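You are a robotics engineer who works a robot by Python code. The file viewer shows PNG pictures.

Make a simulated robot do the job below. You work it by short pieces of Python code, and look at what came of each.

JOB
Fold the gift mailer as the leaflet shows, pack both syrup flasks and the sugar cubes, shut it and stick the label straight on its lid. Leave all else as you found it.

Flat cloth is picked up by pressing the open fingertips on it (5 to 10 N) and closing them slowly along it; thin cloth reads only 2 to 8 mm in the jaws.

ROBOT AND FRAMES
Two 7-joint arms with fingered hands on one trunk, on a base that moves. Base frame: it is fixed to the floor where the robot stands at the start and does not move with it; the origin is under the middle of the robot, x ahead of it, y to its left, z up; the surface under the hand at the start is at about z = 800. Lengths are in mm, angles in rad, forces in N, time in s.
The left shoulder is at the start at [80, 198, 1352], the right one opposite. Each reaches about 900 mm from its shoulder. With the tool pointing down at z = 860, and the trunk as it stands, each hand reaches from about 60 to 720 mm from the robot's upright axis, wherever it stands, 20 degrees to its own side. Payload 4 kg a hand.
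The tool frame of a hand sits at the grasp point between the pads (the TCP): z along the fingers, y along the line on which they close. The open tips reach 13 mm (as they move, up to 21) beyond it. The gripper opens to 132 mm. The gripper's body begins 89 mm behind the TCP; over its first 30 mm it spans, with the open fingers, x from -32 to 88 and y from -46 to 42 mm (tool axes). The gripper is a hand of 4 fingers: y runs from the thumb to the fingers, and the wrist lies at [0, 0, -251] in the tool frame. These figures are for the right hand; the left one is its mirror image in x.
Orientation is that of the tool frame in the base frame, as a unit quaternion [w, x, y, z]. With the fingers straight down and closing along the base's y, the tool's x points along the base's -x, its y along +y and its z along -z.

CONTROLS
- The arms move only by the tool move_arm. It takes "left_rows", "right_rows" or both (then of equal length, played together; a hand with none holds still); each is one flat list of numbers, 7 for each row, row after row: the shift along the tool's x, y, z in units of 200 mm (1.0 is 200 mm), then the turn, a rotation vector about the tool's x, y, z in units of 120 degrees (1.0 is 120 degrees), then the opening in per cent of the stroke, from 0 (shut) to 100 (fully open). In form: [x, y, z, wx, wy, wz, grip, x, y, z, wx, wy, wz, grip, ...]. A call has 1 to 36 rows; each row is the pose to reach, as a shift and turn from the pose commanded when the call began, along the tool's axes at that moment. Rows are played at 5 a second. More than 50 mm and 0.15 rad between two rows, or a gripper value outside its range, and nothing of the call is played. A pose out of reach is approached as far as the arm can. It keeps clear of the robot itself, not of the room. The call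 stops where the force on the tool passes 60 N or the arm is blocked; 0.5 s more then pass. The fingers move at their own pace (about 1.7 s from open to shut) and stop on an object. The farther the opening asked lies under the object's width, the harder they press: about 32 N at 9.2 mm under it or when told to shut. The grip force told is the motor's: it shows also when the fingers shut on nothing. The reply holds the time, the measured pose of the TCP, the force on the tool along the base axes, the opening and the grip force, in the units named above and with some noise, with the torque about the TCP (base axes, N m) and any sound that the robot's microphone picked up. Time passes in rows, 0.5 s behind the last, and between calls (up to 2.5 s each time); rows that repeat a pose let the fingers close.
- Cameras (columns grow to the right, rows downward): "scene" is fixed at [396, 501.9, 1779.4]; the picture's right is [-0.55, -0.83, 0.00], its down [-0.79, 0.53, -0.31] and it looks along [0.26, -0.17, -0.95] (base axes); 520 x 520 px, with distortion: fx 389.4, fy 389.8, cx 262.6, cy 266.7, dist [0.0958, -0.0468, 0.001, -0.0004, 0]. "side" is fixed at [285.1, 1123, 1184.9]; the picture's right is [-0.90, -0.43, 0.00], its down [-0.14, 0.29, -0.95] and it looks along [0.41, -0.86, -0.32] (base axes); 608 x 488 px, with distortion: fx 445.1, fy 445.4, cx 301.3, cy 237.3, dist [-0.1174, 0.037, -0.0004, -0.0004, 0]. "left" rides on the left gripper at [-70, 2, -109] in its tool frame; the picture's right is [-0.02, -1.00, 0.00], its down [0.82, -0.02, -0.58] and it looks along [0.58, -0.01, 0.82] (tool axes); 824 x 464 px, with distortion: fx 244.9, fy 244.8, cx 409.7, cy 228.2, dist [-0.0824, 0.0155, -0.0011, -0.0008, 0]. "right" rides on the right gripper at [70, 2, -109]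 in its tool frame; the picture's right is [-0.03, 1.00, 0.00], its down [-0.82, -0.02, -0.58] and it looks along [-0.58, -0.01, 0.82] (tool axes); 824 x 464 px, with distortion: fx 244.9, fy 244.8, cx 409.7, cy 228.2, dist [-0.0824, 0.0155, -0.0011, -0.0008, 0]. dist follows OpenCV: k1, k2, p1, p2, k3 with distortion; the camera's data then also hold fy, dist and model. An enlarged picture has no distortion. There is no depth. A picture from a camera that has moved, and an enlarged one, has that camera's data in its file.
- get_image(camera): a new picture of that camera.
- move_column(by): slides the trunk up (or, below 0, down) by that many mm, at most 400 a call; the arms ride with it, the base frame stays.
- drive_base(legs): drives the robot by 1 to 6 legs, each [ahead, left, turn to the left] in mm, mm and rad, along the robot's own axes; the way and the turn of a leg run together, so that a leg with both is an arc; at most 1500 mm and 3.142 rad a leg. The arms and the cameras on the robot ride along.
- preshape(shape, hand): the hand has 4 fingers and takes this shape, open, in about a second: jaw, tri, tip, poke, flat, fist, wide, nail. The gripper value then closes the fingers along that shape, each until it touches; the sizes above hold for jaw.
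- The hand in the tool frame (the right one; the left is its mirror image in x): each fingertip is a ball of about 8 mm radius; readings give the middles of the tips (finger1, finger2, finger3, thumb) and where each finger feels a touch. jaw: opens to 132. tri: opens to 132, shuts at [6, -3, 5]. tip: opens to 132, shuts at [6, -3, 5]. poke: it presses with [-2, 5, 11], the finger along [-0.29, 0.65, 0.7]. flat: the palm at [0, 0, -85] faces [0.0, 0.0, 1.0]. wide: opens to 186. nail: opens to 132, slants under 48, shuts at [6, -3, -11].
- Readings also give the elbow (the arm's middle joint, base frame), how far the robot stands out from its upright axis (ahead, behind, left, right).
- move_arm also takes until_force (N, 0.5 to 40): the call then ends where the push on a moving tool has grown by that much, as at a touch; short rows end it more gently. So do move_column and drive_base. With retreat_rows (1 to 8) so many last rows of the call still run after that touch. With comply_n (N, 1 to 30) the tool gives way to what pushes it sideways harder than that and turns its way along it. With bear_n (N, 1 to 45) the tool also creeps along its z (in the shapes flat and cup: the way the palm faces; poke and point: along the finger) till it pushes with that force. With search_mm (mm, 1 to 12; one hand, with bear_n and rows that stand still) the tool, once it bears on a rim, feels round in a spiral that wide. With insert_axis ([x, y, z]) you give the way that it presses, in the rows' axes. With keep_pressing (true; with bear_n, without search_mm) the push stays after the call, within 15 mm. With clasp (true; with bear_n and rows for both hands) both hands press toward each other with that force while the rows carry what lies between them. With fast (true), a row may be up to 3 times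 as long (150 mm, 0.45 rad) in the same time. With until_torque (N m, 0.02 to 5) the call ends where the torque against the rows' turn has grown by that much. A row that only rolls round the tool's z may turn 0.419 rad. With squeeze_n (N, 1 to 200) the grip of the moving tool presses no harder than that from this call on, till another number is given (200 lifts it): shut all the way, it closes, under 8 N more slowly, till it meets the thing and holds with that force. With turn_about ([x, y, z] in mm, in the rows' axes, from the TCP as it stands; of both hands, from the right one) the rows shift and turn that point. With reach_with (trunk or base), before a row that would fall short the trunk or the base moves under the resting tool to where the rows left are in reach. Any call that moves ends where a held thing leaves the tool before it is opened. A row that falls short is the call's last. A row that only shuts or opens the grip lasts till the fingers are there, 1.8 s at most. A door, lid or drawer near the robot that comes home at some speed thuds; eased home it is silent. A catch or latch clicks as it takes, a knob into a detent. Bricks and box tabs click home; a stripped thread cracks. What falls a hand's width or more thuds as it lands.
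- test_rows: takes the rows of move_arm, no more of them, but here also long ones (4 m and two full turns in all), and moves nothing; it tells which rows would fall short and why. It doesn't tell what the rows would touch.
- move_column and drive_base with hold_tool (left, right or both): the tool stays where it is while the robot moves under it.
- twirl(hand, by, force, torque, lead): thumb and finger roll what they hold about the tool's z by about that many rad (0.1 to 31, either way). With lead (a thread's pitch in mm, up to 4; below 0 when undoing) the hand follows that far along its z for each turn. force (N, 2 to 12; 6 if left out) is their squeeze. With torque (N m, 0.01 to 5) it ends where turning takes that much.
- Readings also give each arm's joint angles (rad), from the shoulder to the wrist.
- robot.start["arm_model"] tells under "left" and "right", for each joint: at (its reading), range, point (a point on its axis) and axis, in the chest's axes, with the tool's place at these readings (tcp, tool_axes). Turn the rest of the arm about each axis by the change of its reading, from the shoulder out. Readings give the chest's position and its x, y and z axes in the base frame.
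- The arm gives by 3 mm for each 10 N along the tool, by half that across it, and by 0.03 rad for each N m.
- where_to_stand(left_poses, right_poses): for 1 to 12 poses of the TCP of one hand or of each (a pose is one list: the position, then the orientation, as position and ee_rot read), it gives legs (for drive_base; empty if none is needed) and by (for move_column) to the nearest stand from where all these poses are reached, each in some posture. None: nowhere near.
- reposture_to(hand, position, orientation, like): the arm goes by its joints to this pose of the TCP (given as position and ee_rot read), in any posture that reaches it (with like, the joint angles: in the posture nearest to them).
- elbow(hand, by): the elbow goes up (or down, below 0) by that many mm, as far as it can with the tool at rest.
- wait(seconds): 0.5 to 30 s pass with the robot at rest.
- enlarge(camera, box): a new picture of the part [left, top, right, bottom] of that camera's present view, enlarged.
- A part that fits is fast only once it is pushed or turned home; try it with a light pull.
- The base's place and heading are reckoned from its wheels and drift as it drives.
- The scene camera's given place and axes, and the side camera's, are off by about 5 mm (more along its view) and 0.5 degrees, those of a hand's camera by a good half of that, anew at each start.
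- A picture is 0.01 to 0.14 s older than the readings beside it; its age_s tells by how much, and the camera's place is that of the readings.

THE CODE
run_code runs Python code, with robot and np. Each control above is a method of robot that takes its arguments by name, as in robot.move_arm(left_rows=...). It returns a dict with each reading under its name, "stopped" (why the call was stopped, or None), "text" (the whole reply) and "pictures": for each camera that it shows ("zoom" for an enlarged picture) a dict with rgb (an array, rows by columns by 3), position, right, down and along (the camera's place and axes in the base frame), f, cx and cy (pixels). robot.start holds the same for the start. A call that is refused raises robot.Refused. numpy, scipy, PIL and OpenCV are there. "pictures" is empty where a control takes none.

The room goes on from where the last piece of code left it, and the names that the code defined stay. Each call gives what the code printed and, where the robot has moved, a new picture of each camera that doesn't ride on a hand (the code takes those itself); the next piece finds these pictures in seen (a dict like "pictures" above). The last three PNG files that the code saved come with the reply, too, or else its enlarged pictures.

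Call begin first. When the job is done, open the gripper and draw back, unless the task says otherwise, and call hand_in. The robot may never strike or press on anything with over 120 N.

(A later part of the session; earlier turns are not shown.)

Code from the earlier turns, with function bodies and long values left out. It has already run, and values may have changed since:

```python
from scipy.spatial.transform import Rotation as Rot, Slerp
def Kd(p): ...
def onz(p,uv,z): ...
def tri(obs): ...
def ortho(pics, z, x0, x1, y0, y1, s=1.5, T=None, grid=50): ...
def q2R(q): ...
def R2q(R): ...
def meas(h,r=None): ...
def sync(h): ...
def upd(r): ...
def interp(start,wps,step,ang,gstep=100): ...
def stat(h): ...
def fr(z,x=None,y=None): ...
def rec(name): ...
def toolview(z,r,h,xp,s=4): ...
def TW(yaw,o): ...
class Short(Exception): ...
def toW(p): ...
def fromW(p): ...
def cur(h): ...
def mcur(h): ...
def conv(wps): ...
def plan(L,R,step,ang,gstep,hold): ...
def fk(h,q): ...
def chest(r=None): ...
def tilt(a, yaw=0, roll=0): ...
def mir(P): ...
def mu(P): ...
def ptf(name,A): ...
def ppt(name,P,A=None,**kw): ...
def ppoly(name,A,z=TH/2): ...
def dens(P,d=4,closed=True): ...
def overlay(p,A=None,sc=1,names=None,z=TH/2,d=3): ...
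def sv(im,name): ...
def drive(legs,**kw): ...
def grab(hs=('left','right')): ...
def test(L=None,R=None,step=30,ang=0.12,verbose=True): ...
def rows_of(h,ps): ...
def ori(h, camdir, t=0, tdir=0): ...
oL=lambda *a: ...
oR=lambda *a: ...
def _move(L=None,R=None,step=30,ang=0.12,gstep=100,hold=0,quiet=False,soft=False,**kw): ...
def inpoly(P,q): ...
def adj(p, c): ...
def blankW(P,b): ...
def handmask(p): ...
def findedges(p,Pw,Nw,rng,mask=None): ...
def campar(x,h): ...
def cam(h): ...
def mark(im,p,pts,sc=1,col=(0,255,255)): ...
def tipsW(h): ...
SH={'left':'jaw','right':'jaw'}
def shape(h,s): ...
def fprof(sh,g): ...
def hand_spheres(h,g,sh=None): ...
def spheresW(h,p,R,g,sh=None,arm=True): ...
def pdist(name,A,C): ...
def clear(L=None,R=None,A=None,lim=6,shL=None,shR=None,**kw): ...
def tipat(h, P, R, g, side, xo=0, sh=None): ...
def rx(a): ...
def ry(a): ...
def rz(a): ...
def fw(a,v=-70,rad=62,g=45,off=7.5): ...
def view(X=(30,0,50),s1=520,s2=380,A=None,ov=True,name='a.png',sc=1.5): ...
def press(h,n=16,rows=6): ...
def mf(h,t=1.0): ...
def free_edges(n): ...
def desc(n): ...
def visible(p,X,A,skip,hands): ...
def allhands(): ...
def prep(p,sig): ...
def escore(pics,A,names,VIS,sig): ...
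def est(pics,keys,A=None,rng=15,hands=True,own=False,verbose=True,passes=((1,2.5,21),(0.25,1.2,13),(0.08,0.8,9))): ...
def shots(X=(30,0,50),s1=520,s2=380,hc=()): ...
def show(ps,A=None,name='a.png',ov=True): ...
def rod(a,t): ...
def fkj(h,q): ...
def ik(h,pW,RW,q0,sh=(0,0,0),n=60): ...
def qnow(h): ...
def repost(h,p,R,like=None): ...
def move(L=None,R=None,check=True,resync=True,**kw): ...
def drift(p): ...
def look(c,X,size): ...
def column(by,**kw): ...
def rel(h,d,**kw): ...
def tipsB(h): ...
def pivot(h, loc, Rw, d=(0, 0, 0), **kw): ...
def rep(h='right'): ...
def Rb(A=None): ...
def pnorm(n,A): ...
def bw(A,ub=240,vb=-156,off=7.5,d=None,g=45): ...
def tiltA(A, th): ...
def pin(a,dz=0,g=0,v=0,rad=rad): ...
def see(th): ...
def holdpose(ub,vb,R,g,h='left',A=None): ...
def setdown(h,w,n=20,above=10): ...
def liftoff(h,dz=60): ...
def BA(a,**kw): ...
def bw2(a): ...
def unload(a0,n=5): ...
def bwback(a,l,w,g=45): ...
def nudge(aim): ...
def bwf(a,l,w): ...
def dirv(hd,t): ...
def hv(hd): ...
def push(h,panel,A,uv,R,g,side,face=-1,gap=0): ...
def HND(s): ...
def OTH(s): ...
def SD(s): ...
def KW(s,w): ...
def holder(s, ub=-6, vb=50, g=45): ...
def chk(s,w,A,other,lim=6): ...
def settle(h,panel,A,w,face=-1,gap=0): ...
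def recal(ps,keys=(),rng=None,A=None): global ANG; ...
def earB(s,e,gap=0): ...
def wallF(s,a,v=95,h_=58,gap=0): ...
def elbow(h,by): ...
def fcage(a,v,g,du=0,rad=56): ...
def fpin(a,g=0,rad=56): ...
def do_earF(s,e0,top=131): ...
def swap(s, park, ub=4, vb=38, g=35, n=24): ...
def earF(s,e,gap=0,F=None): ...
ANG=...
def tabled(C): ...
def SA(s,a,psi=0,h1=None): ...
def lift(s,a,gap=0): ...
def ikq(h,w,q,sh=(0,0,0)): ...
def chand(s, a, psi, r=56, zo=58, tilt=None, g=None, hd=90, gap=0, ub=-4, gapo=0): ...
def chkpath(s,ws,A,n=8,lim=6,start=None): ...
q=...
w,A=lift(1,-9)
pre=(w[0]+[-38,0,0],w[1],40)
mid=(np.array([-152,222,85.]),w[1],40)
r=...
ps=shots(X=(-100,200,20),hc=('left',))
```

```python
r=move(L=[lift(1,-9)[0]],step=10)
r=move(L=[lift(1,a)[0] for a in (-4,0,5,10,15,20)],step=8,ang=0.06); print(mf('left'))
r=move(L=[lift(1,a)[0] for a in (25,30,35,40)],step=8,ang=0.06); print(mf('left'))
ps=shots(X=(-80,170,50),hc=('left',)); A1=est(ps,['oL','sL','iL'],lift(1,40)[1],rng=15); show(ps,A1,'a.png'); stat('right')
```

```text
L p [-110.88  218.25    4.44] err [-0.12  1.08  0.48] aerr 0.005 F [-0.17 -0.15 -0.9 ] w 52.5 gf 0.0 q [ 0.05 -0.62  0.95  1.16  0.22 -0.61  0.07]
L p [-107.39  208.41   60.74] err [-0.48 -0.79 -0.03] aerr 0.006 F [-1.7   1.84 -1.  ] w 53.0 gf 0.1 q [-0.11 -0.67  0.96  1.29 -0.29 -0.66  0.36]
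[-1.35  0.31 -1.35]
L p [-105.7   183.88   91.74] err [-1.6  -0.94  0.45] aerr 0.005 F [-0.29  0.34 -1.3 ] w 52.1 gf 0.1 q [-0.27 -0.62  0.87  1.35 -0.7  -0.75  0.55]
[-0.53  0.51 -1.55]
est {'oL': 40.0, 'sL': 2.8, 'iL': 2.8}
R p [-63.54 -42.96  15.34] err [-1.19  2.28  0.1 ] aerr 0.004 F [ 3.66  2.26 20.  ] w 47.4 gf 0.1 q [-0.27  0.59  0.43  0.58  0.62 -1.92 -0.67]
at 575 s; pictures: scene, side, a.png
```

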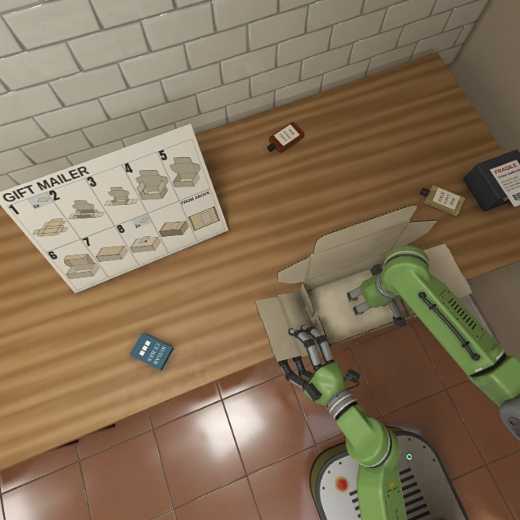

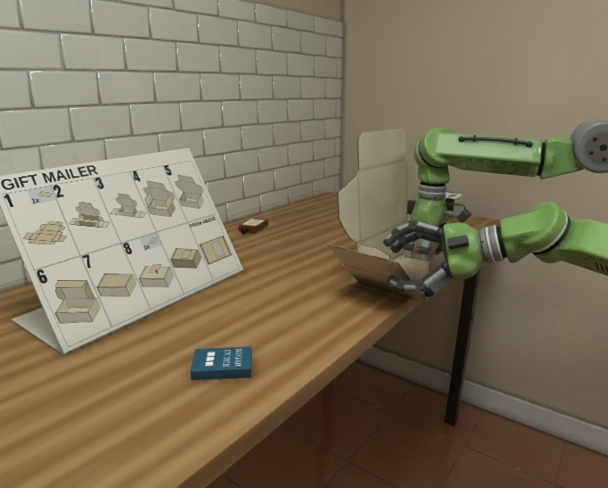

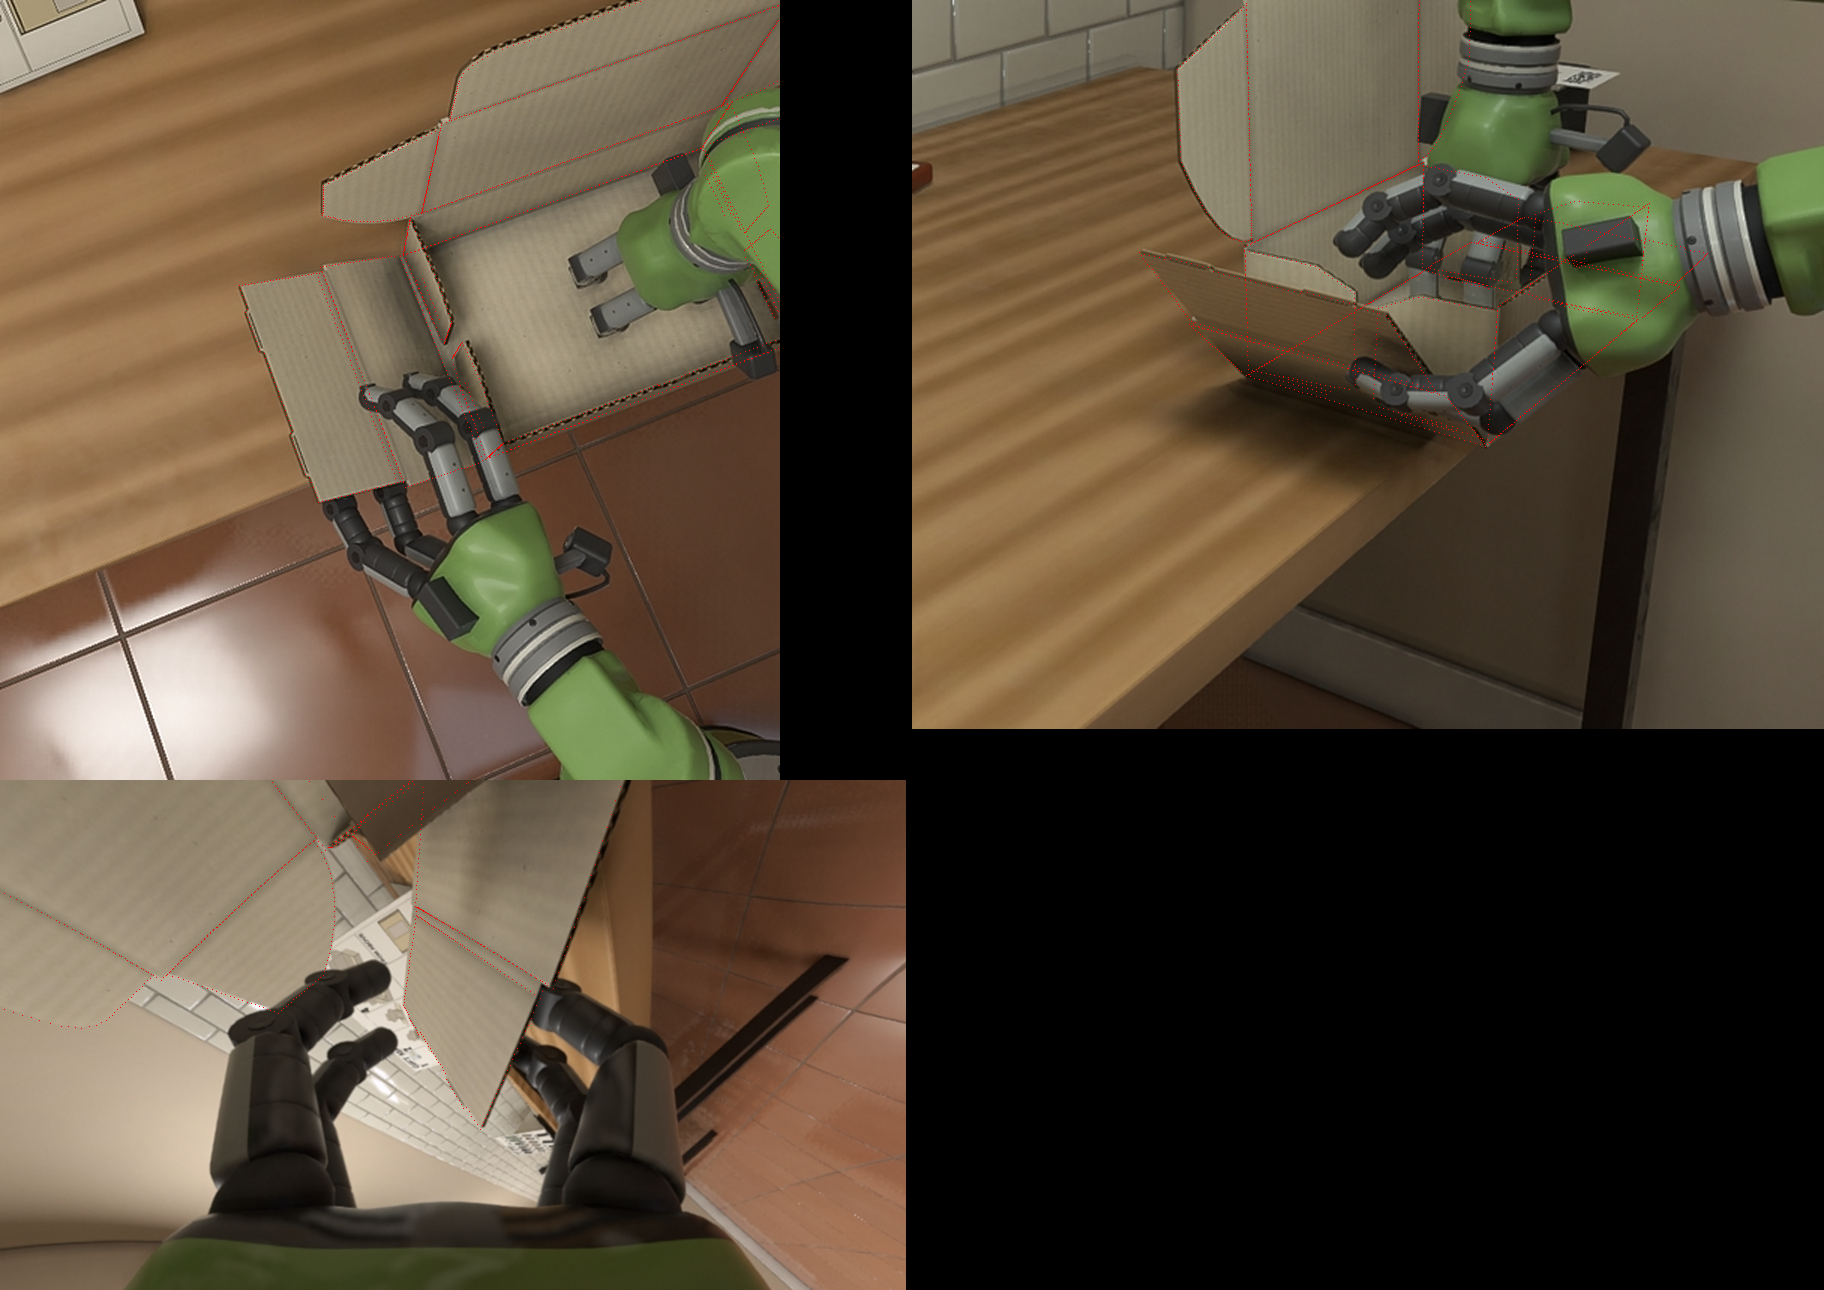

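```python
def lift2(s,a,psi,r=None,gap=0,roll=None):
    A=SA(s,a,psi); h=HND(s); tot=a+psi
    r=np.interp(tot,[48,100,150],[19,40,45]) if r is None else r
    roll=np.interp(tot,[0,68,95,170],[0,50,65,80]) if roll is None else roll
    R=Rb()*rx(s*roll)*ori(h,-s*90,np.interp(tot,[48,100],[65,70]),0)
    w=push(h,'i'+SD(s),A,(-50,s*(208.8+r)),R,40,-1,gap=gap)
    return w,A
q=qnow('left')
SEQ2=[(45,7),(55,8),(65,9),(75,10),(85,12),(90,15),(90,25),(90,35),(90,45),(90,55),(90,65),(90,75),(90,85)]
for a,psi in SEQ2:
    w,A=lift2(1,a,psi); q,t=ikq('left',w,q); print(a,psi,w[0].round(0),t,chk(1,w,A,cur('right')))
```

```text
45 7 [-102.  178.   98.] [-0.31 -0.59  0.86  1.34 -0.77 -0.81  0.56] e0.000 wr[-330.2   110.86  180.32] ['L.dist--oL 5', 'L.mid--oL 5', 'L.tip--oL 5', 'L.dist--sL 1', 'L.mid--sL 2', 'L.tip--sL 1', 'L.dist--iL 1', 'L.mid--iL 2', 'L.tip--iL 0']
55 8 [-103.  163.  113.] [-0.39 -0.56  0.85  1.34 -0.87 -0.89  0.57] e0.000 wr[-332.53   88.36  182.08] ['L.dist--sL 3', 'L.mid--sL 4', 'L.tip--sL 3', 'L.dist--iL 1', 'L.mid--iL 2', 'L.tip--iL -0']
65 9 [-103.  146.  126.] [-0.46 -0.54  0.84  1.32 -0.95 -0.96  0.56] e0.000 wr[-334.77   66.58  182.96] ['L.dist--iL 1', 'L.mid--iL 3', 'L.tip--iL 0']
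75 10 [-104.  126.  136.] [-0.52 -0.51  0.83  1.3  -1.   -1.03  0.55] e0.000 wr[-336.94   44.73  182.72] ['L.dist--iL 1', 'L.mid--iL 3', 'L.tip--iL -0']
85 12 [-104.  103.  144.] [-0.59 -0.47  0.82  1.26 -1.06 -1.09  0.53] e0.000 wr[-339.22   21.5   180.18] ['L.dist--iL 1', 'L.mid--iL 3', 'L.tip--iL 0']
90 15 [-104.   90.  147.] [-0.62 -0.44  0.82  1.24 -1.07 -1.13  0.53] e0.000 wr[-339.71    8.71  180.45] ['L.dist--iL 1', 'L.mid--iL 3', 'L.tip--iL -0', 'HANDS wrist-arm 23']
90 25 [-104.   82.  148.] [-0.64 -0.42  0.81  1.22 -1.08 -1.16  0.53] e0.001 wr[-339.77    0.02  179.1 ] ['L.dist--iL 1', 'L.mid--iL 2', 'L.tip--iL -0', 'HANDS wrist-arm 15']
90 35 [-104.   74.  148.] [-0.66 -0.4   0.8   1.2  -1.09 -1.18  0.52] e0.000 wr[-339.56   -9.28  176.37] ['L.dist--iL 0', 'L.mid--iL 2', 'L.tip--iL 0', 'HANDS wrist-arm 7']
90 45 [-104.   65.  147.] [-0.69 -0.37  0.79  1.17 -1.11 -1.21  0.53] e0.000 wr[-339.48  -19.12  172.21] ['L.dist--iL 0', 'L.mid--iL 1', 'L.tip--iL -0', 'HANDS wrist-arm -1']
90 55 [-104.   56.  144.] [-0.71 -0.34  0.77  1.14 -1.12 -1.24  0.53] e0.000 wr[-339.39  -29.16  166.34] ['L.dist--iL -0', 'L.mid--iL 0', 'L.tip--iL -0', 'HANDS wrist-arm -8']
90 65 [-104.   47.  139.] [-0.73 -0.3   0.75  1.1  -1.14 -1.26  0.54] e0.000 wr[-339.32  -38.54  158.38] ['L.dist--iL -1', 'L.mid--iL -0', 'L.tip--iL 0', 'HANDS wrist-arm -12']
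90 75 [-104.   40.  132.] [-0.74 -0.27  0.73  1.06 -1.17 -1.28  0.56] e0.000 wr[-339.25  -46.76  148.53] ['L.dist--iL -1', 'L.mid--iL -1', 'L.tip--iL -0', 'HANDS wrist-arm -13']
90 85 [-104.   33.  124.] [-0.76 -0.23  0.7   1.03 -1.18 -1.3   0.59] e0.000 wr[-339.19  -53.5   139.2 ] ['L.dist--iL -2', 'L.mid--iL -2', 'L.tip--iL 0', 'HANDS wrist-arm -12']
at 575 s; pictures: none, as the robot has not moved
```

```python
def lift2(s,a,psi,r=None,gap=0,roll=None):
    A=SA(s,a,psi); h=HND(s); tot=a+psi
    r=np.interp(tot,[48,100,150],[19,40,48]) if r is None else r
    roll=np.interp(tot,[0,68,95,170],[0,50,60,65]) if roll is None else roll
    R=Rb()*rz(-s*np.interp(tot,[48,100,150],[0,15,32]))*rx(s*roll)*ori(h,-s*90,np.interp(tot,[48,100],[65,70]),0)
    w=push(h,'i'+SD(s),A,(np.interp(tot,[48,100],[-52,-45]),s*(208.8+r)),R,40,-1,gap=gap)
    return w,A
q=qnow('left')
for a,psi in SEQ2:
    w,A=lift2(1,a,psi); q,t=ikq('left',w,q); print(a,psi,w[0].round(0),t,chk(1,w,A,cur('right')))
```

```text
45 7 [-104.  177.   98.] [-0.3  -0.61  0.87  1.35 -0.75 -0.77  0.53] e0.000 wr[-333.37  115.26  180.32] ['L.dist--oL 5', 'L.mid--oL 5', 'L.tip--oL 5', 'L.dist--sL 1', 'L.mid--sL 3', 'L.tip--sL 1', 'L.dist--iL 1', 'L.mid--iL 3', 'L.tip--iL 0']
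55 8 [-105.  162.  113.] [-0.34 -0.61  0.86  1.36 -0.84 -0.76  0.45] e0.000 wr[-339.31  105.25  182.09] ['L.dist--sL 4', 'L.tip--sL 3', 'L.dist--iL 1', 'L.mid--iL 4', 'L.tip--iL 0']
65 9 [-105.  145.  126.] [-0.37 -0.63  0.87  1.38 -0.89 -0.73  0.38] e0.000 wr[-344.99   98.33  184.89] ['L.dist--iL 2', 'L.mid--iL 6', 'L.tip--iL 0']
75 10 [-106.  127.  138.] [-0.4  -0.64  0.88  1.39 -0.93 -0.68  0.3 ] e0.000 wr[-349.78   92.7   188.47] ['L.dist--iL 2', 'L.tip--iL -0']
85 12 [-107.  104.  147.] [-0.42 -0.65  0.89  1.39 -0.96 -0.63  0.23] e0.000 wr[-353.85   86.57  190.17] ['L.dist--iL 2', 'L.tip--iL 0']
90 15 [-108.   92.  151.] [-0.43 -0.67  0.91  1.39 -0.94 -0.58  0.18] e0.000 wr[-355.7    85.72  192.88] ['L.dist--iL 2', 'L.tip--iL -0']
90 25 [-110.   84.  154.] [-0.41 -0.7   0.94  1.38 -0.9  -0.5   0.08] e0.000 wr[-357.58   92.43  194.77] ['L.dist--iL 2', 'L.tip--iL -0']
90 35 [-112.   76.  155.] [-0.39 -0.73  0.99  1.36 -0.85 -0.42 -0.03] e0.000 wr[-358.63   98.11  195.28] ['L.dist--iL 2', 'L.tip--iL -0']
90 45 [-113.   66.  155.] [-0.37 -0.77  1.04  1.32 -0.8  -0.33 -0.14] e0.000 wr[-358.86  103.02  194.03] ['L.dist--iL 2', 'L.tip--iL -0']
90 55 [-115.   57.  152.] [-0.36 -0.81  1.11  1.26 -0.74 -0.24 -0.26] e0.000 wr[-358.27  107.5   190.75] ['L.dist--iL 1', 'L.mid--iL 6', 'L.tip--iL 0', 'HANDS tip+-body 26']
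90 65 [-116.   48.  147.] [-0.36 -0.8   1.1   1.24 -0.74 -0.2  -0.29] e0.001 wr[-357.91  105.4   185.02] ['L.dist--iL 0', 'L.mid--iL 3', 'L.tip--iL 0', 'HANDS mid+-cam 22']
90 75 [-116.   40.  140.] [-0.39 -0.73  1.    1.29 -0.81 -0.23 -0.21] e0.000 wr[-357.97   97.33  177.14] ['L.dist--iL -1', 'L.mid--iL 0', 'L.tip--iL -0', 'HANDS mid+-cam 13']
90 85 [-116.   34.  132.] [-0.41 -0.67  0.9   1.32 -0.88 -0.25 -0.14] e0.000 wr[-358.07   90.67  168.13] ['L.dist--iL -3', 'L.mid--iL -3', 'L.tip--iL -0', 'HANDS dist+-cam 5']
at 575 s; pictures: none, as the robot has not moved
```

```python
r=move(L=[lift2(1,a,p)[0] for a,p in SEQ2[:4]],step=8,ang=0.06); print(mf('left'))
r=move(L=[lift2(1,a,p)[0] for a,p in SEQ2[4:7]],step=6,ang=0.06); print(mf('left'))
ps=shots(X=(-70,120,70),hc=('left',)); A1=est(ps,['oL','sL','iL'],SA(1,90,25),rng=15); show(ps,A1,'a.png'); stat('right')
```

```text
L p [-106.91  127.71  137.04] err [-0.89  1.21 -0.53] aerr 0.005 F [-0.02  0.92 -0.5 ] w 52.0 gf 0.1 q [-0.4  -0.65  0.87  1.4  -0.93 -0.69  0.31]
[ 0.35  0.7  -0.09]
L p [-110.44   84.47  153.14] err [-0.64  0.3  -0.49] aerr 0.007 F [-0.17  1.92 -1.  ] w 53.3 gf 0.0 q [-0.41 -0.69  0.92  1.41 -0.92 -0.5   0.09]
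[-0.33  2.79 -0.22]
est {'oL': 88.8, 'sL': 13.7, 'iL': 12.5}
R p [-63.64 -42.99  15.44] err [-1.29  2.26  0.2 ] aerr 0.003 F [ 4.85  2.04 20.6 ] w 46.8 gf 0.1 q [-0.27  0.59  0.43  0.58  0.62 -1.92 -0.67]
at 582 s; pictures: scene, side, a.png
```

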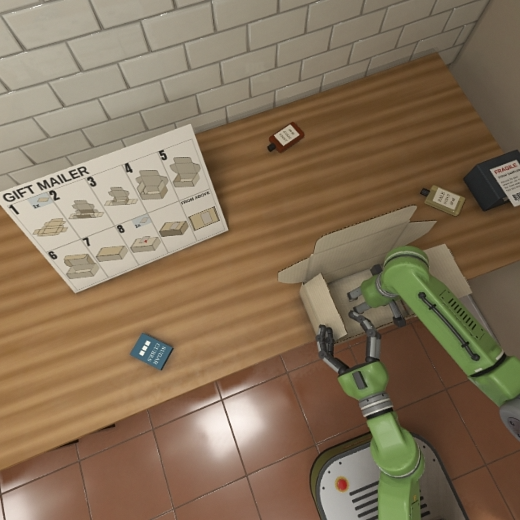

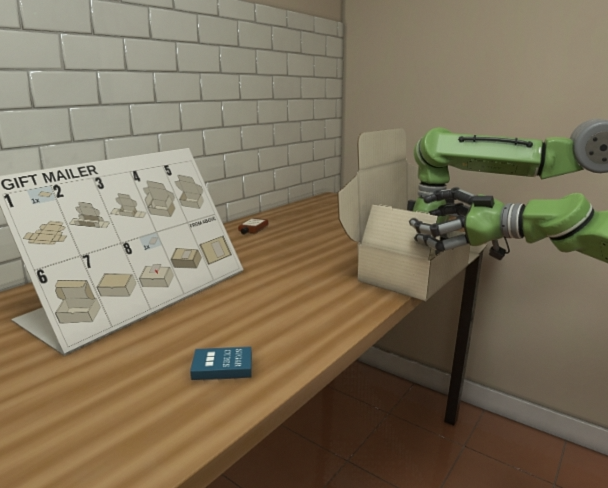

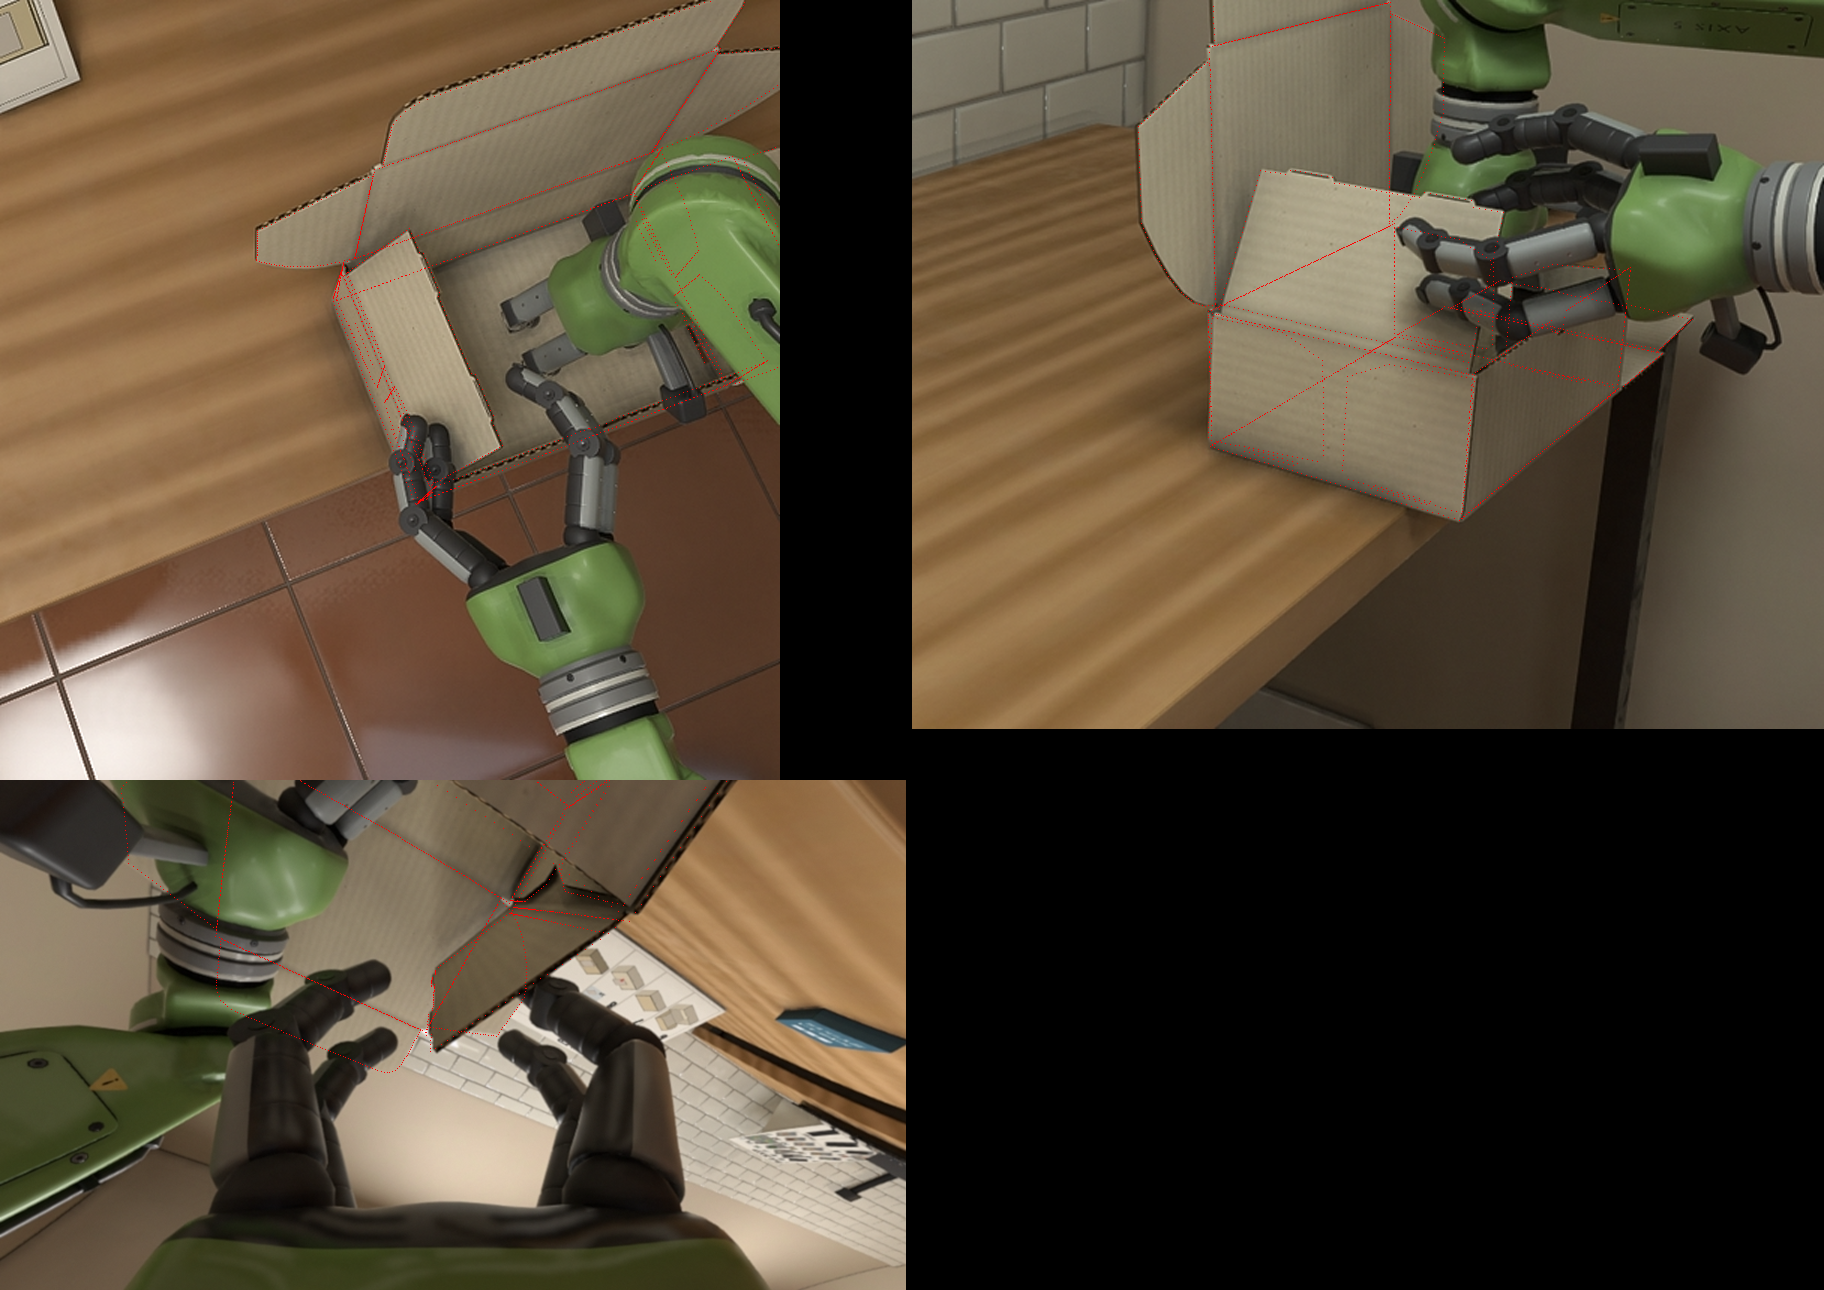

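```python
def slerp(R0,R1,t): return Rot.from_rotvec((R1*R0.inv()).as_rotvec()*t)*R0
def CR(s,tilt,fw=0): return Rb()*ry(-fw)*ori(HND(s),-s*179.9,tilt,-s*90)
def tp(s,A,R,g,side,ub,r,gap=0):
    h=HND(s); nm='i'+SD(s); w=push(h,nm,A,(ub,s*(208.8+r)),R,g,side)
    # deepest of all four tips just touches
    t=fprof(SH[h],g)[2]; T=R.apply([[x,y*t[0],t[1]] for x in(18,-18) for y in(1,-1)])+w[0]
    n=-pnorm(nm,A); d=(pdist(nm,A,T)-7.5).min()-gap
    return (w[0]-n*d if d<0 else w[0]+n*gap,R,g)
def ch2(s,a,psi,r=58,zo=56,ub=-20,gap=0,gapo=0,tmin=4):
    A=SA(s,a,psi); h=HND(s)
    Pi=ppt('i'+SD(s),[ub,s*(208.8+r),-7.5-gap],A)
    for _ in range(3):
        Po=ppt('o'+SD(s),[ub,s*(120.6+zo),-7.5-gapo],A); d=Rb().inv().apply(Pi-Po); tilt=np.degrees(np.arctan2(d[2],-s*d[1]))
        if tilt<tmin-0.05: zo+=d[2]-abs(d[1])*np.tan(np.radians(tmin))
    g=float(np.interp(np.linalg.norm(d)/2,[5.5,27.5,74],[0,30,100])); R=CR(s,tilt)
    return (tipat(h,Pi,R,g,1),R,g),A,tilt
def handover(s,psi=60):
    A=SA(s,90,psi); w0,_=lift2(s,90,psi); out=[]
    R1=CR(s,44)
    for t in np.linspace(0,1,9)[1:]:
        out.append(tp(s,A,slerp(w0[1],R1,t),40,-1,-45+22*t,48-6*t))
    for g in (30,20,12,5): out.append(tp(s,A,R1,g,-1,-23,42))
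    for tl in (37,30): out.append(tp(s,A,CR(s,tl),5,-1,-22,42))
    for tl,g in ((24,5),(22,20),(22,40),(22,60),(26,72),(33,72),(40,68)): out.append(tp(s,A,CR(s,tl),g,1,-20,59))
    return out,A
HO,Ah=handover(1); q=qnow('left')
for a,psi in [(90,35),(90,45),(90,55),(90,60)]: q,t=ikq('left',lift2(1,a,psi)[0],q)
for w in HO:
    q,t=ikq('left',w,q); print(w[0].round(0),w[2],t,chk(1,w,Ah,cur('right'),4))
for psi in (60,75,90,105,120,135,150,160,170,180):
    w,A,tl=ch2(1,90,psi,r=np.interp(psi,[60,130,180],[59,56,48])); q,t=ikq('left',w,q); print(psi,w[0].round(0),round(w[2]),round(tl),t,chk(1,w,A,cur('right'),4))
```

```text
[-113.   53.  151.] 40 [-0.26 -1.04  1.6   0.91  0.42 -0.24 -1.38] e0.000 wr[-341.4   131.31  222.21] ['L.dist--iL 1', 'L.tip--iL -0', 'HANDS tip+-body 26']
[-110.   55.  152.] 40 [-0.17 -0.97  1.6   0.95  0.69 -0.58 -1.44] e0.000 wr[-318.56  152.09  252.69] ['L.dist--iL 2', 'L.tip--iL -0', 'HANDS tip+-body 27']
[-106.   56.  152.] 40 [-0.1  -0.88  1.66  0.86  0.84 -0.87 -1.38] e0.001 wr[-289.75  171.53  278.99] ['L.dist--iL 2', 'L.tip--iL -0', 'HANDS tip+-body 28']
[-102.   56.  151.] 40 [-0.04 -0.71  1.64  0.77  0.97 -1.17 -1.28] e0.000 wr[-255.53  189.01  300.23] ['L.dist--iL 3', 'L.tip--iL 0', 'HANDS tip+-body 29']
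[-98.  57. 150.] 40 [ 0.   -0.51  1.64  0.58  1.09 -1.41 -1.19] e0.000 wr[-216.93  204.18  315.87] ['L.dist--iL 3', 'L.tip--iL 0', 'HANDS tip+-body 29']
[-94.  57. 149.] 40 [ 0.03 -0.27  1.58  0.38  1.2  -1.62 -1.11] e0.000 wr[-175.    216.56  325.45] ['L.dist--iL 3', 'L.tip--iL 0', 'HANDS tip+-body 28']
[-89.  57. 147.] 40 [ 0.05  0.01  1.45  0.18  1.31 -1.8  -1.03] e0.000 wr[-130.77  225.83  328.69] ['L.dist--iL 3', 'L.tip--iL 0', 'HANDS tip+-body 26']
[-84.  57. 145.] 40 [ 0.06  0.31  1.22  0.03  1.4  -1.95 -0.97] e0.000 wr[-85.28 231.77 325.48] ['L.dist--iL 3', 'L.tip--iL 0', 'HANDS tip+-body 24']
[-84.  62. 140.] 30 [ 0.06  0.31  1.21  0.04  1.4  -1.95 -0.99] e0.000 wr[-85.39 236.56 320.9 ] ['L.dist--iL 3', 'L.tip--iL 0']
[-84.  67. 135.] 20 [ 0.07  0.31  1.2   0.04  1.4  -1.95 -1.  ] e0.000 wr[-85.46 241.95 315.92] ['L.dist--iL 2', 'L.tip--iL 0']
[-84.  72. 131.] 12 [ 0.08  0.31  1.18  0.04  1.4  -1.95 -1.01] e0.000 wr[-85.49 246.26 311.94] ['L.dist--iL 2', 'L.tip--iL 0']
[-84.  75. 128.] 5 [ 0.09  0.32  1.17  0.04  1.4  -1.95 -1.02] e0.000 wr[-85.52 250.04 308.46] ['L.dist--iL 2', 'L.tip--iL 0']
[-83.  74. 127.] 5 [ 0.04  0.31  1.22  0.05  1.28 -1.95 -0.96] e0.000 wr[-84.29 225.47 327.98] ['L.dist--iL 3', 'L.tip+-iL 2', 'L.tip--iL 0']
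[-83.  73. 127.] 5 [-0.01  0.3   1.25  0.06  1.16 -1.96 -0.9 ] e0.000 wr[-84.06 198.7  344.35] ['L.dist+-iL 4', 'L.dist--iL 4', 'L.tip+-iL 0', 'L.tip--iL 0']
[-81.  74. 127.] 5 [-0.05  0.32  1.25  0.06  1.06 -1.97 -0.85] e0.000 wr[-81.9  176.35 356.75] ['L.dist+-iL 3', 'L.tip+-iL -0', 'L.tip--iL 2']
[-81.  84. 123.] 20 [-0.05  0.32  1.25  0.07  1.03 -1.97 -0.85] e0.001 wr[-81.92 178.4  356.33] ['L.dist+-iL 3', 'L.tip+-iL 0']
[-81.  97. 118.] 40 [-0.02  0.31  1.24  0.07  1.03 -1.98 -0.87] e0.001 wr[-82.24 191.19 350.78] ['L.dist+-iL 4', 'L.tip+-iL 0']
[-81. 109. 113.] 60 [ 0.    0.31  1.23  0.08  1.03 -1.98 -0.9 ] e0.001 wr[-82.36 203.49 345.75] ['L.tip+-iL 0']
[-81. 115. 106.] 72 [ 0.04  0.31  1.2   0.08  1.09 -1.96 -0.95] e0.000 wr[-82.39 225.65 331.92] ['L.tip+-iL 0']
[-81. 113. 100.] 72 [ 0.09  0.33  1.15  0.07  1.2  -1.94 -1.02] e0.000 wr[-82.61 249.56 310.63] ['L.tip+-iL 0']
[-81. 107.  96.] 68 [ 0.12  0.35  1.08  0.05  1.32 -1.93 -1.09] e0.000 wr[-82.77 268.67 288.29] ['L.tip+-iL 0']
60 [-81.  97.  95.] 56 49 [ 0.16  0.4   0.97  0.03  1.47 -1.93 -1.17] e0.000 wr[-82.96 287.68 258.14] ['L.tip--oL -0', 'L.tip+-iL -0']
75 [-81.  92.  89.] 53 39 [ 0.09  0.34  1.07  0.07  1.29 -1.89 -1.09] e0.000 wr[-82.65 251.21 282.97] ['L.tip--oL -0', 'L.tip+-iL -0']
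90 [-81.  89.  81.] 50 29 [ 0.02  0.32  1.12  0.09  1.1  -1.87 -1.  ] e0.000 wr[-82.3  210.86 301.26] ['L.tip--oL -0', 'L.tip+-iL -0']
105 [-81.  88.  74.] 45 18 [-0.07  0.32  1.14  0.1   0.91 -1.86 -0.91] e0.000 wr[-81.93 167.23 312.52] ['L.tip--oL -0', 'L.tip+-iL -0']
120 [-81.  89.  67.] 40 7 [-0.15  0.35  1.11  0.1   0.72 -1.87 -0.82] e0.000 wr[-81.54 120.74 316.03] ['L.dist--oL 4', 'L.tip--oL -0', 'L.tip+-iL -0', 'HANDS dist+-prox+ 28']
135 [-81.  93.  56.] 34 4 [-0.17  0.37  1.07  0.11  0.66 -1.85 -0.8 ] e0.000 wr[-81.36 110.09 306.68] ['L.tip--oL -0', 'L.tip+-iL -0', 'HANDS dist+-mid+ 29']
150 [-81.  98.  47.] 26 4 [-0.16  0.36  1.05  0.12  0.65 -1.84 -0.82] e0.000 wr[-81.52 115.59 297.9 ] ['L.tip--oL -0', 'L.tip+-iL -0']
160 [-81. 102.  43.] 20 4 [-0.16  0.36  1.04  0.12  0.64 -1.83 -0.84] e0.000 wr[-81.46 119.65 293.97] ['L.tip--oL -0', 'L.tip+-iL -0']
170 [-81. 106.  41.] 14 4 [-0.15  0.36  1.04  0.12  0.64 -1.82 -0.85] e0.000 wr[-81.47 123.87 291.63] ['L.tip--oL -0', 'L.tip+-iL -0']
180 [-81. 111.  40.] 9 4 [-0.14  0.35  1.04  0.13  0.64 -1.82 -0.85] e0.000 wr[-81.49 128.11 290.81] ['L.tip+-eFL 0', 'L.tip--oL -0', 'L.tip+-iL -0']
at 582 s; pictures: none, as the robot has not moved
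```

```python
r=move(L=[lift2(1,90,p)[0] for p in (35,45,55,60)],step=6,ang=0.05); print(mf('left'))
if not r['stopped']:
    r=move(L=HO[:8],step=8,ang=0.06); print(mf('left'))
ps=shots(X=(-70,90,70),hc=('left',)); A1=est(ps,['oL','sL','iL'],SA(1,90,60),rng=15); show(ps,A1,'a.png'); stat('right')
```

```text
L p [-118.61   51.61  151.14] err [-2.6  -0.43  0.82] aerr 0.007 F [0.9  1.36 1.  ] w 51.2 gf 0.0 q [-0.35 -0.83  1.14  1.23 -0.71 -0.2  -0.32]
[0.5  1.69 1.61]
L p [-84.8   56.96 145.44] err [-1.1  -0.24  0.73] aerr 0.007 F [1.5  0.99 1.5 ] w 52.8 gf 0.2 q [ 0.06  0.26  1.11  0.29  1.46 -2.05 -0.85]
[0.34 0.69 1.09]
est {'oL': 90.0, 'sL': 30.9, 'iL': 29.4}
R p [-64.71 -42.43  15.44] err [-2.35  2.81  0.2 ] aerr 0.004 F [ 1.99  1.12 20.8 ] w 47.4 gf 0.1 q [-0.27  0.58  0.43  0.58  0.62 -1.92 -0.67]
at 592 s; pictures: scene, side, a.png
```

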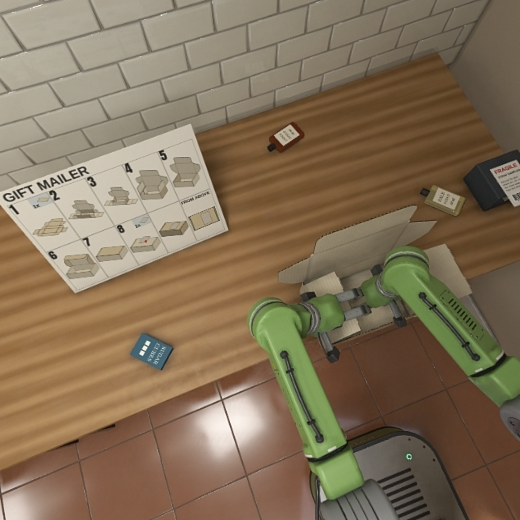

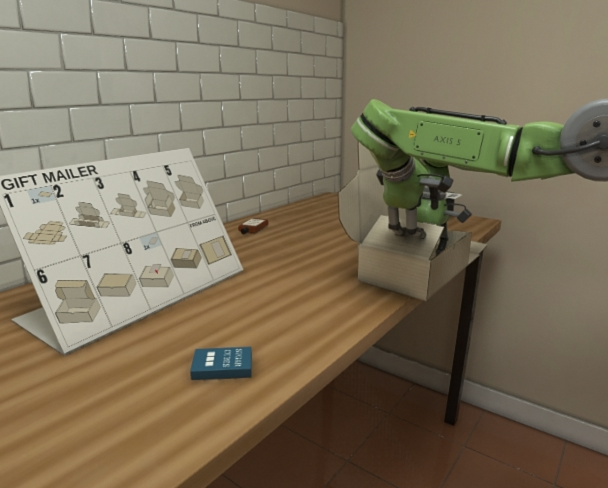

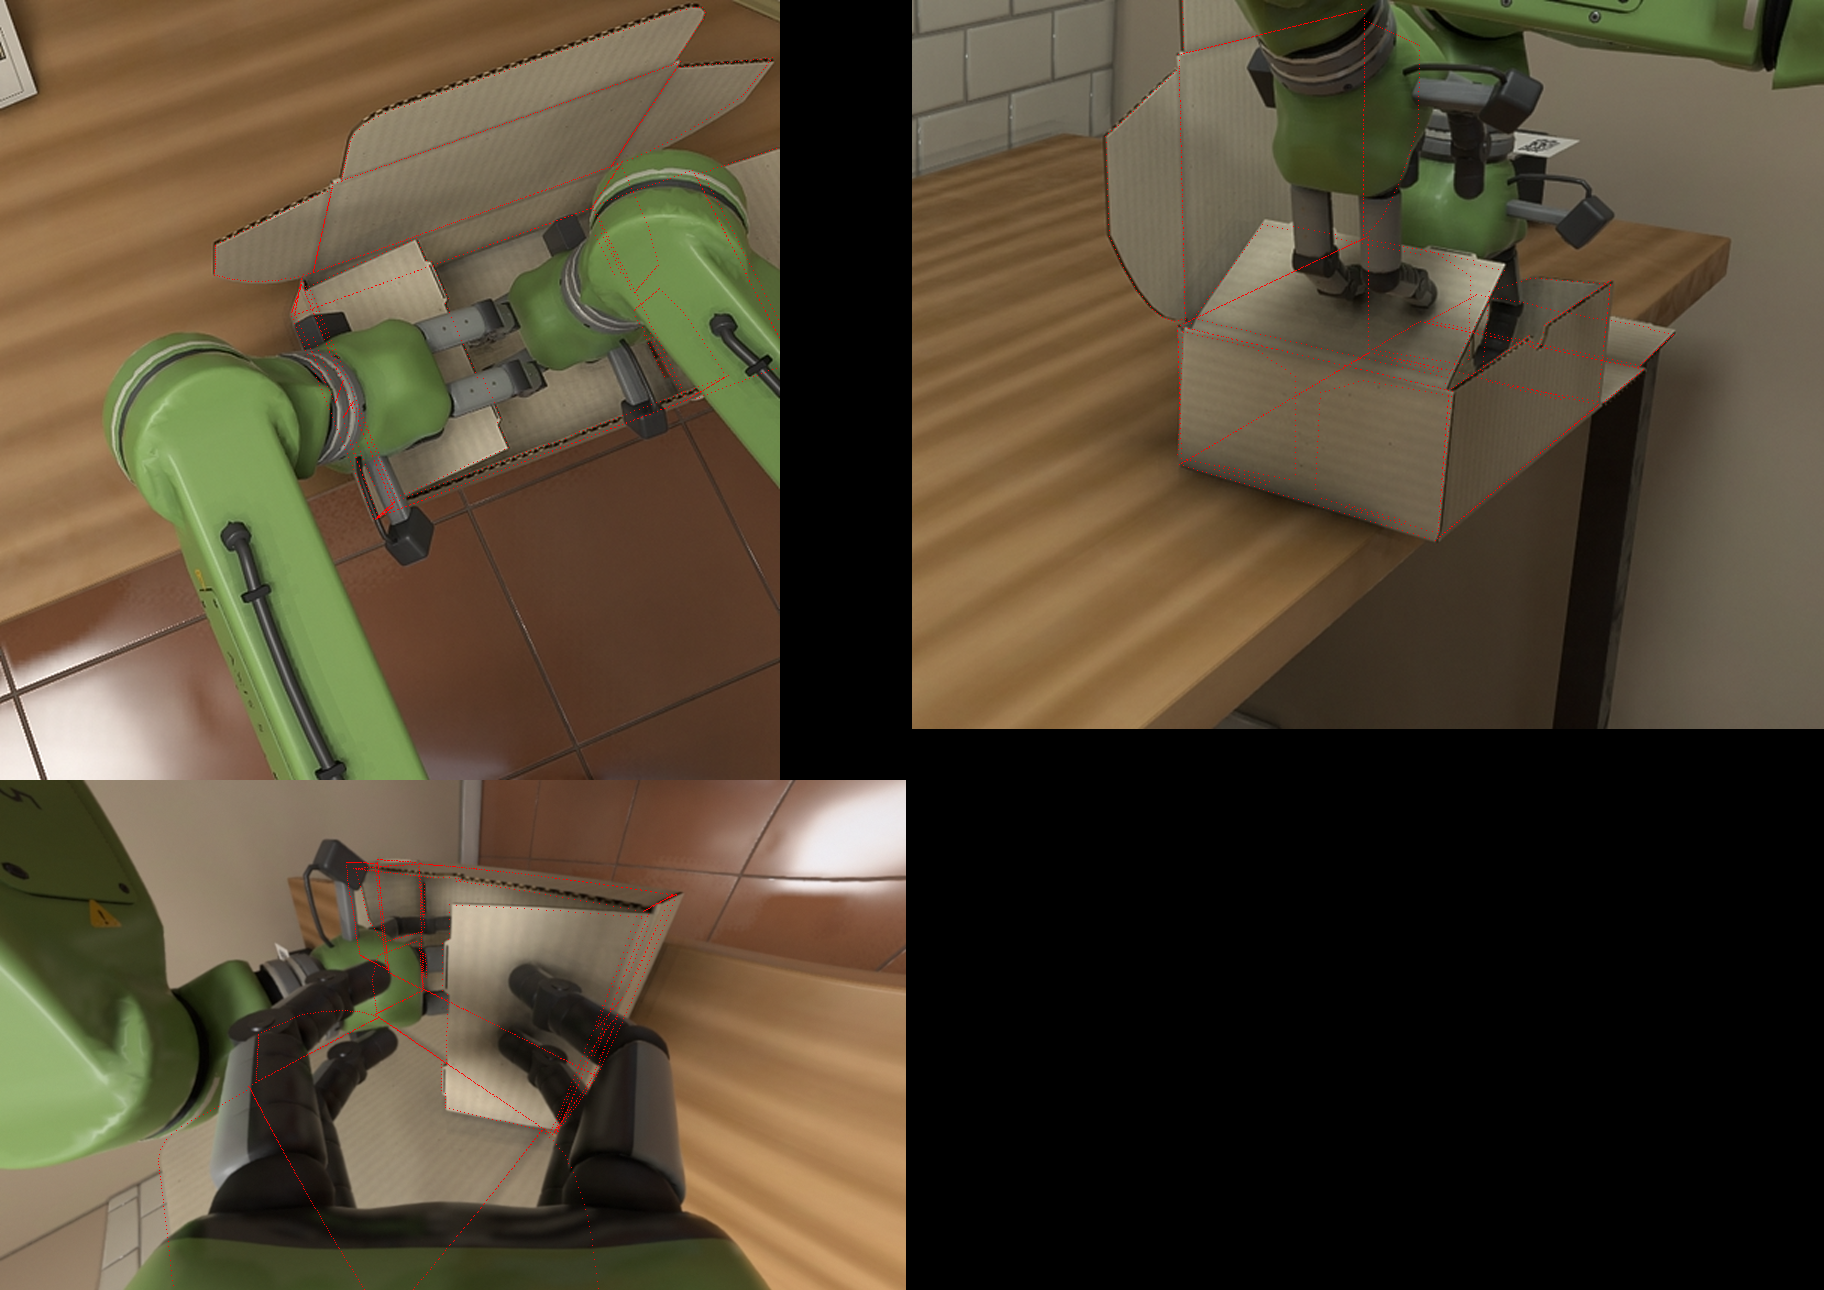

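```python
r=move(L=HO[8:14],step=5,ang=0.05,gstep=5,squeeze_n=20); print(mf('left'))
r=move(L=HO[14:]+[ch2(1,90,60,r=59,gapo=1.5)[0]],step=5,ang=0.05,gstep=5); print(mf('left'))
ps=shots(X=(-70,90,70),hc=('left',)); A1=est(ps,['oL','sL','iL'],SA(1,90,60),rng=15); show(ps,A1,'a.png'); stat('right')
```

```text
L p [-83.54  71.3  125.54] err [-0.66 -1.75 -1.17] aerr 0.009 F [-0.9  0.7  1.2] w 7.2 gf 0.0 q [-0.01  0.25  1.13  0.33  1.23 -2.07 -0.79]
[ 0.35 -0.    1.49]
L p [-81.01  99.14  94.04] err [ 0.17  1.81 -0.85] aerr 0.008 F [ 1.31  4.24 -0.2 ] w 65.3 gf 0.0 q [ 0.16  0.36  0.89  0.25  1.5  -2.01 -1.06]
[0.22 0.45 0.81]
est {'oL': 90.3, 'sL': 28.8, 'iL': 30.0}
R p [-64.73 -42.74  15.44] err [-2.38  2.5   0.2 ] aerr 0.005 F [ 0.8  0.1 20.7] w 47.2 gf 0.0 q [-0.27  0.58  0.43  0.57  0.62 -1.92 -0.67]
at 604 s; pictures: scene, side, a.png
```

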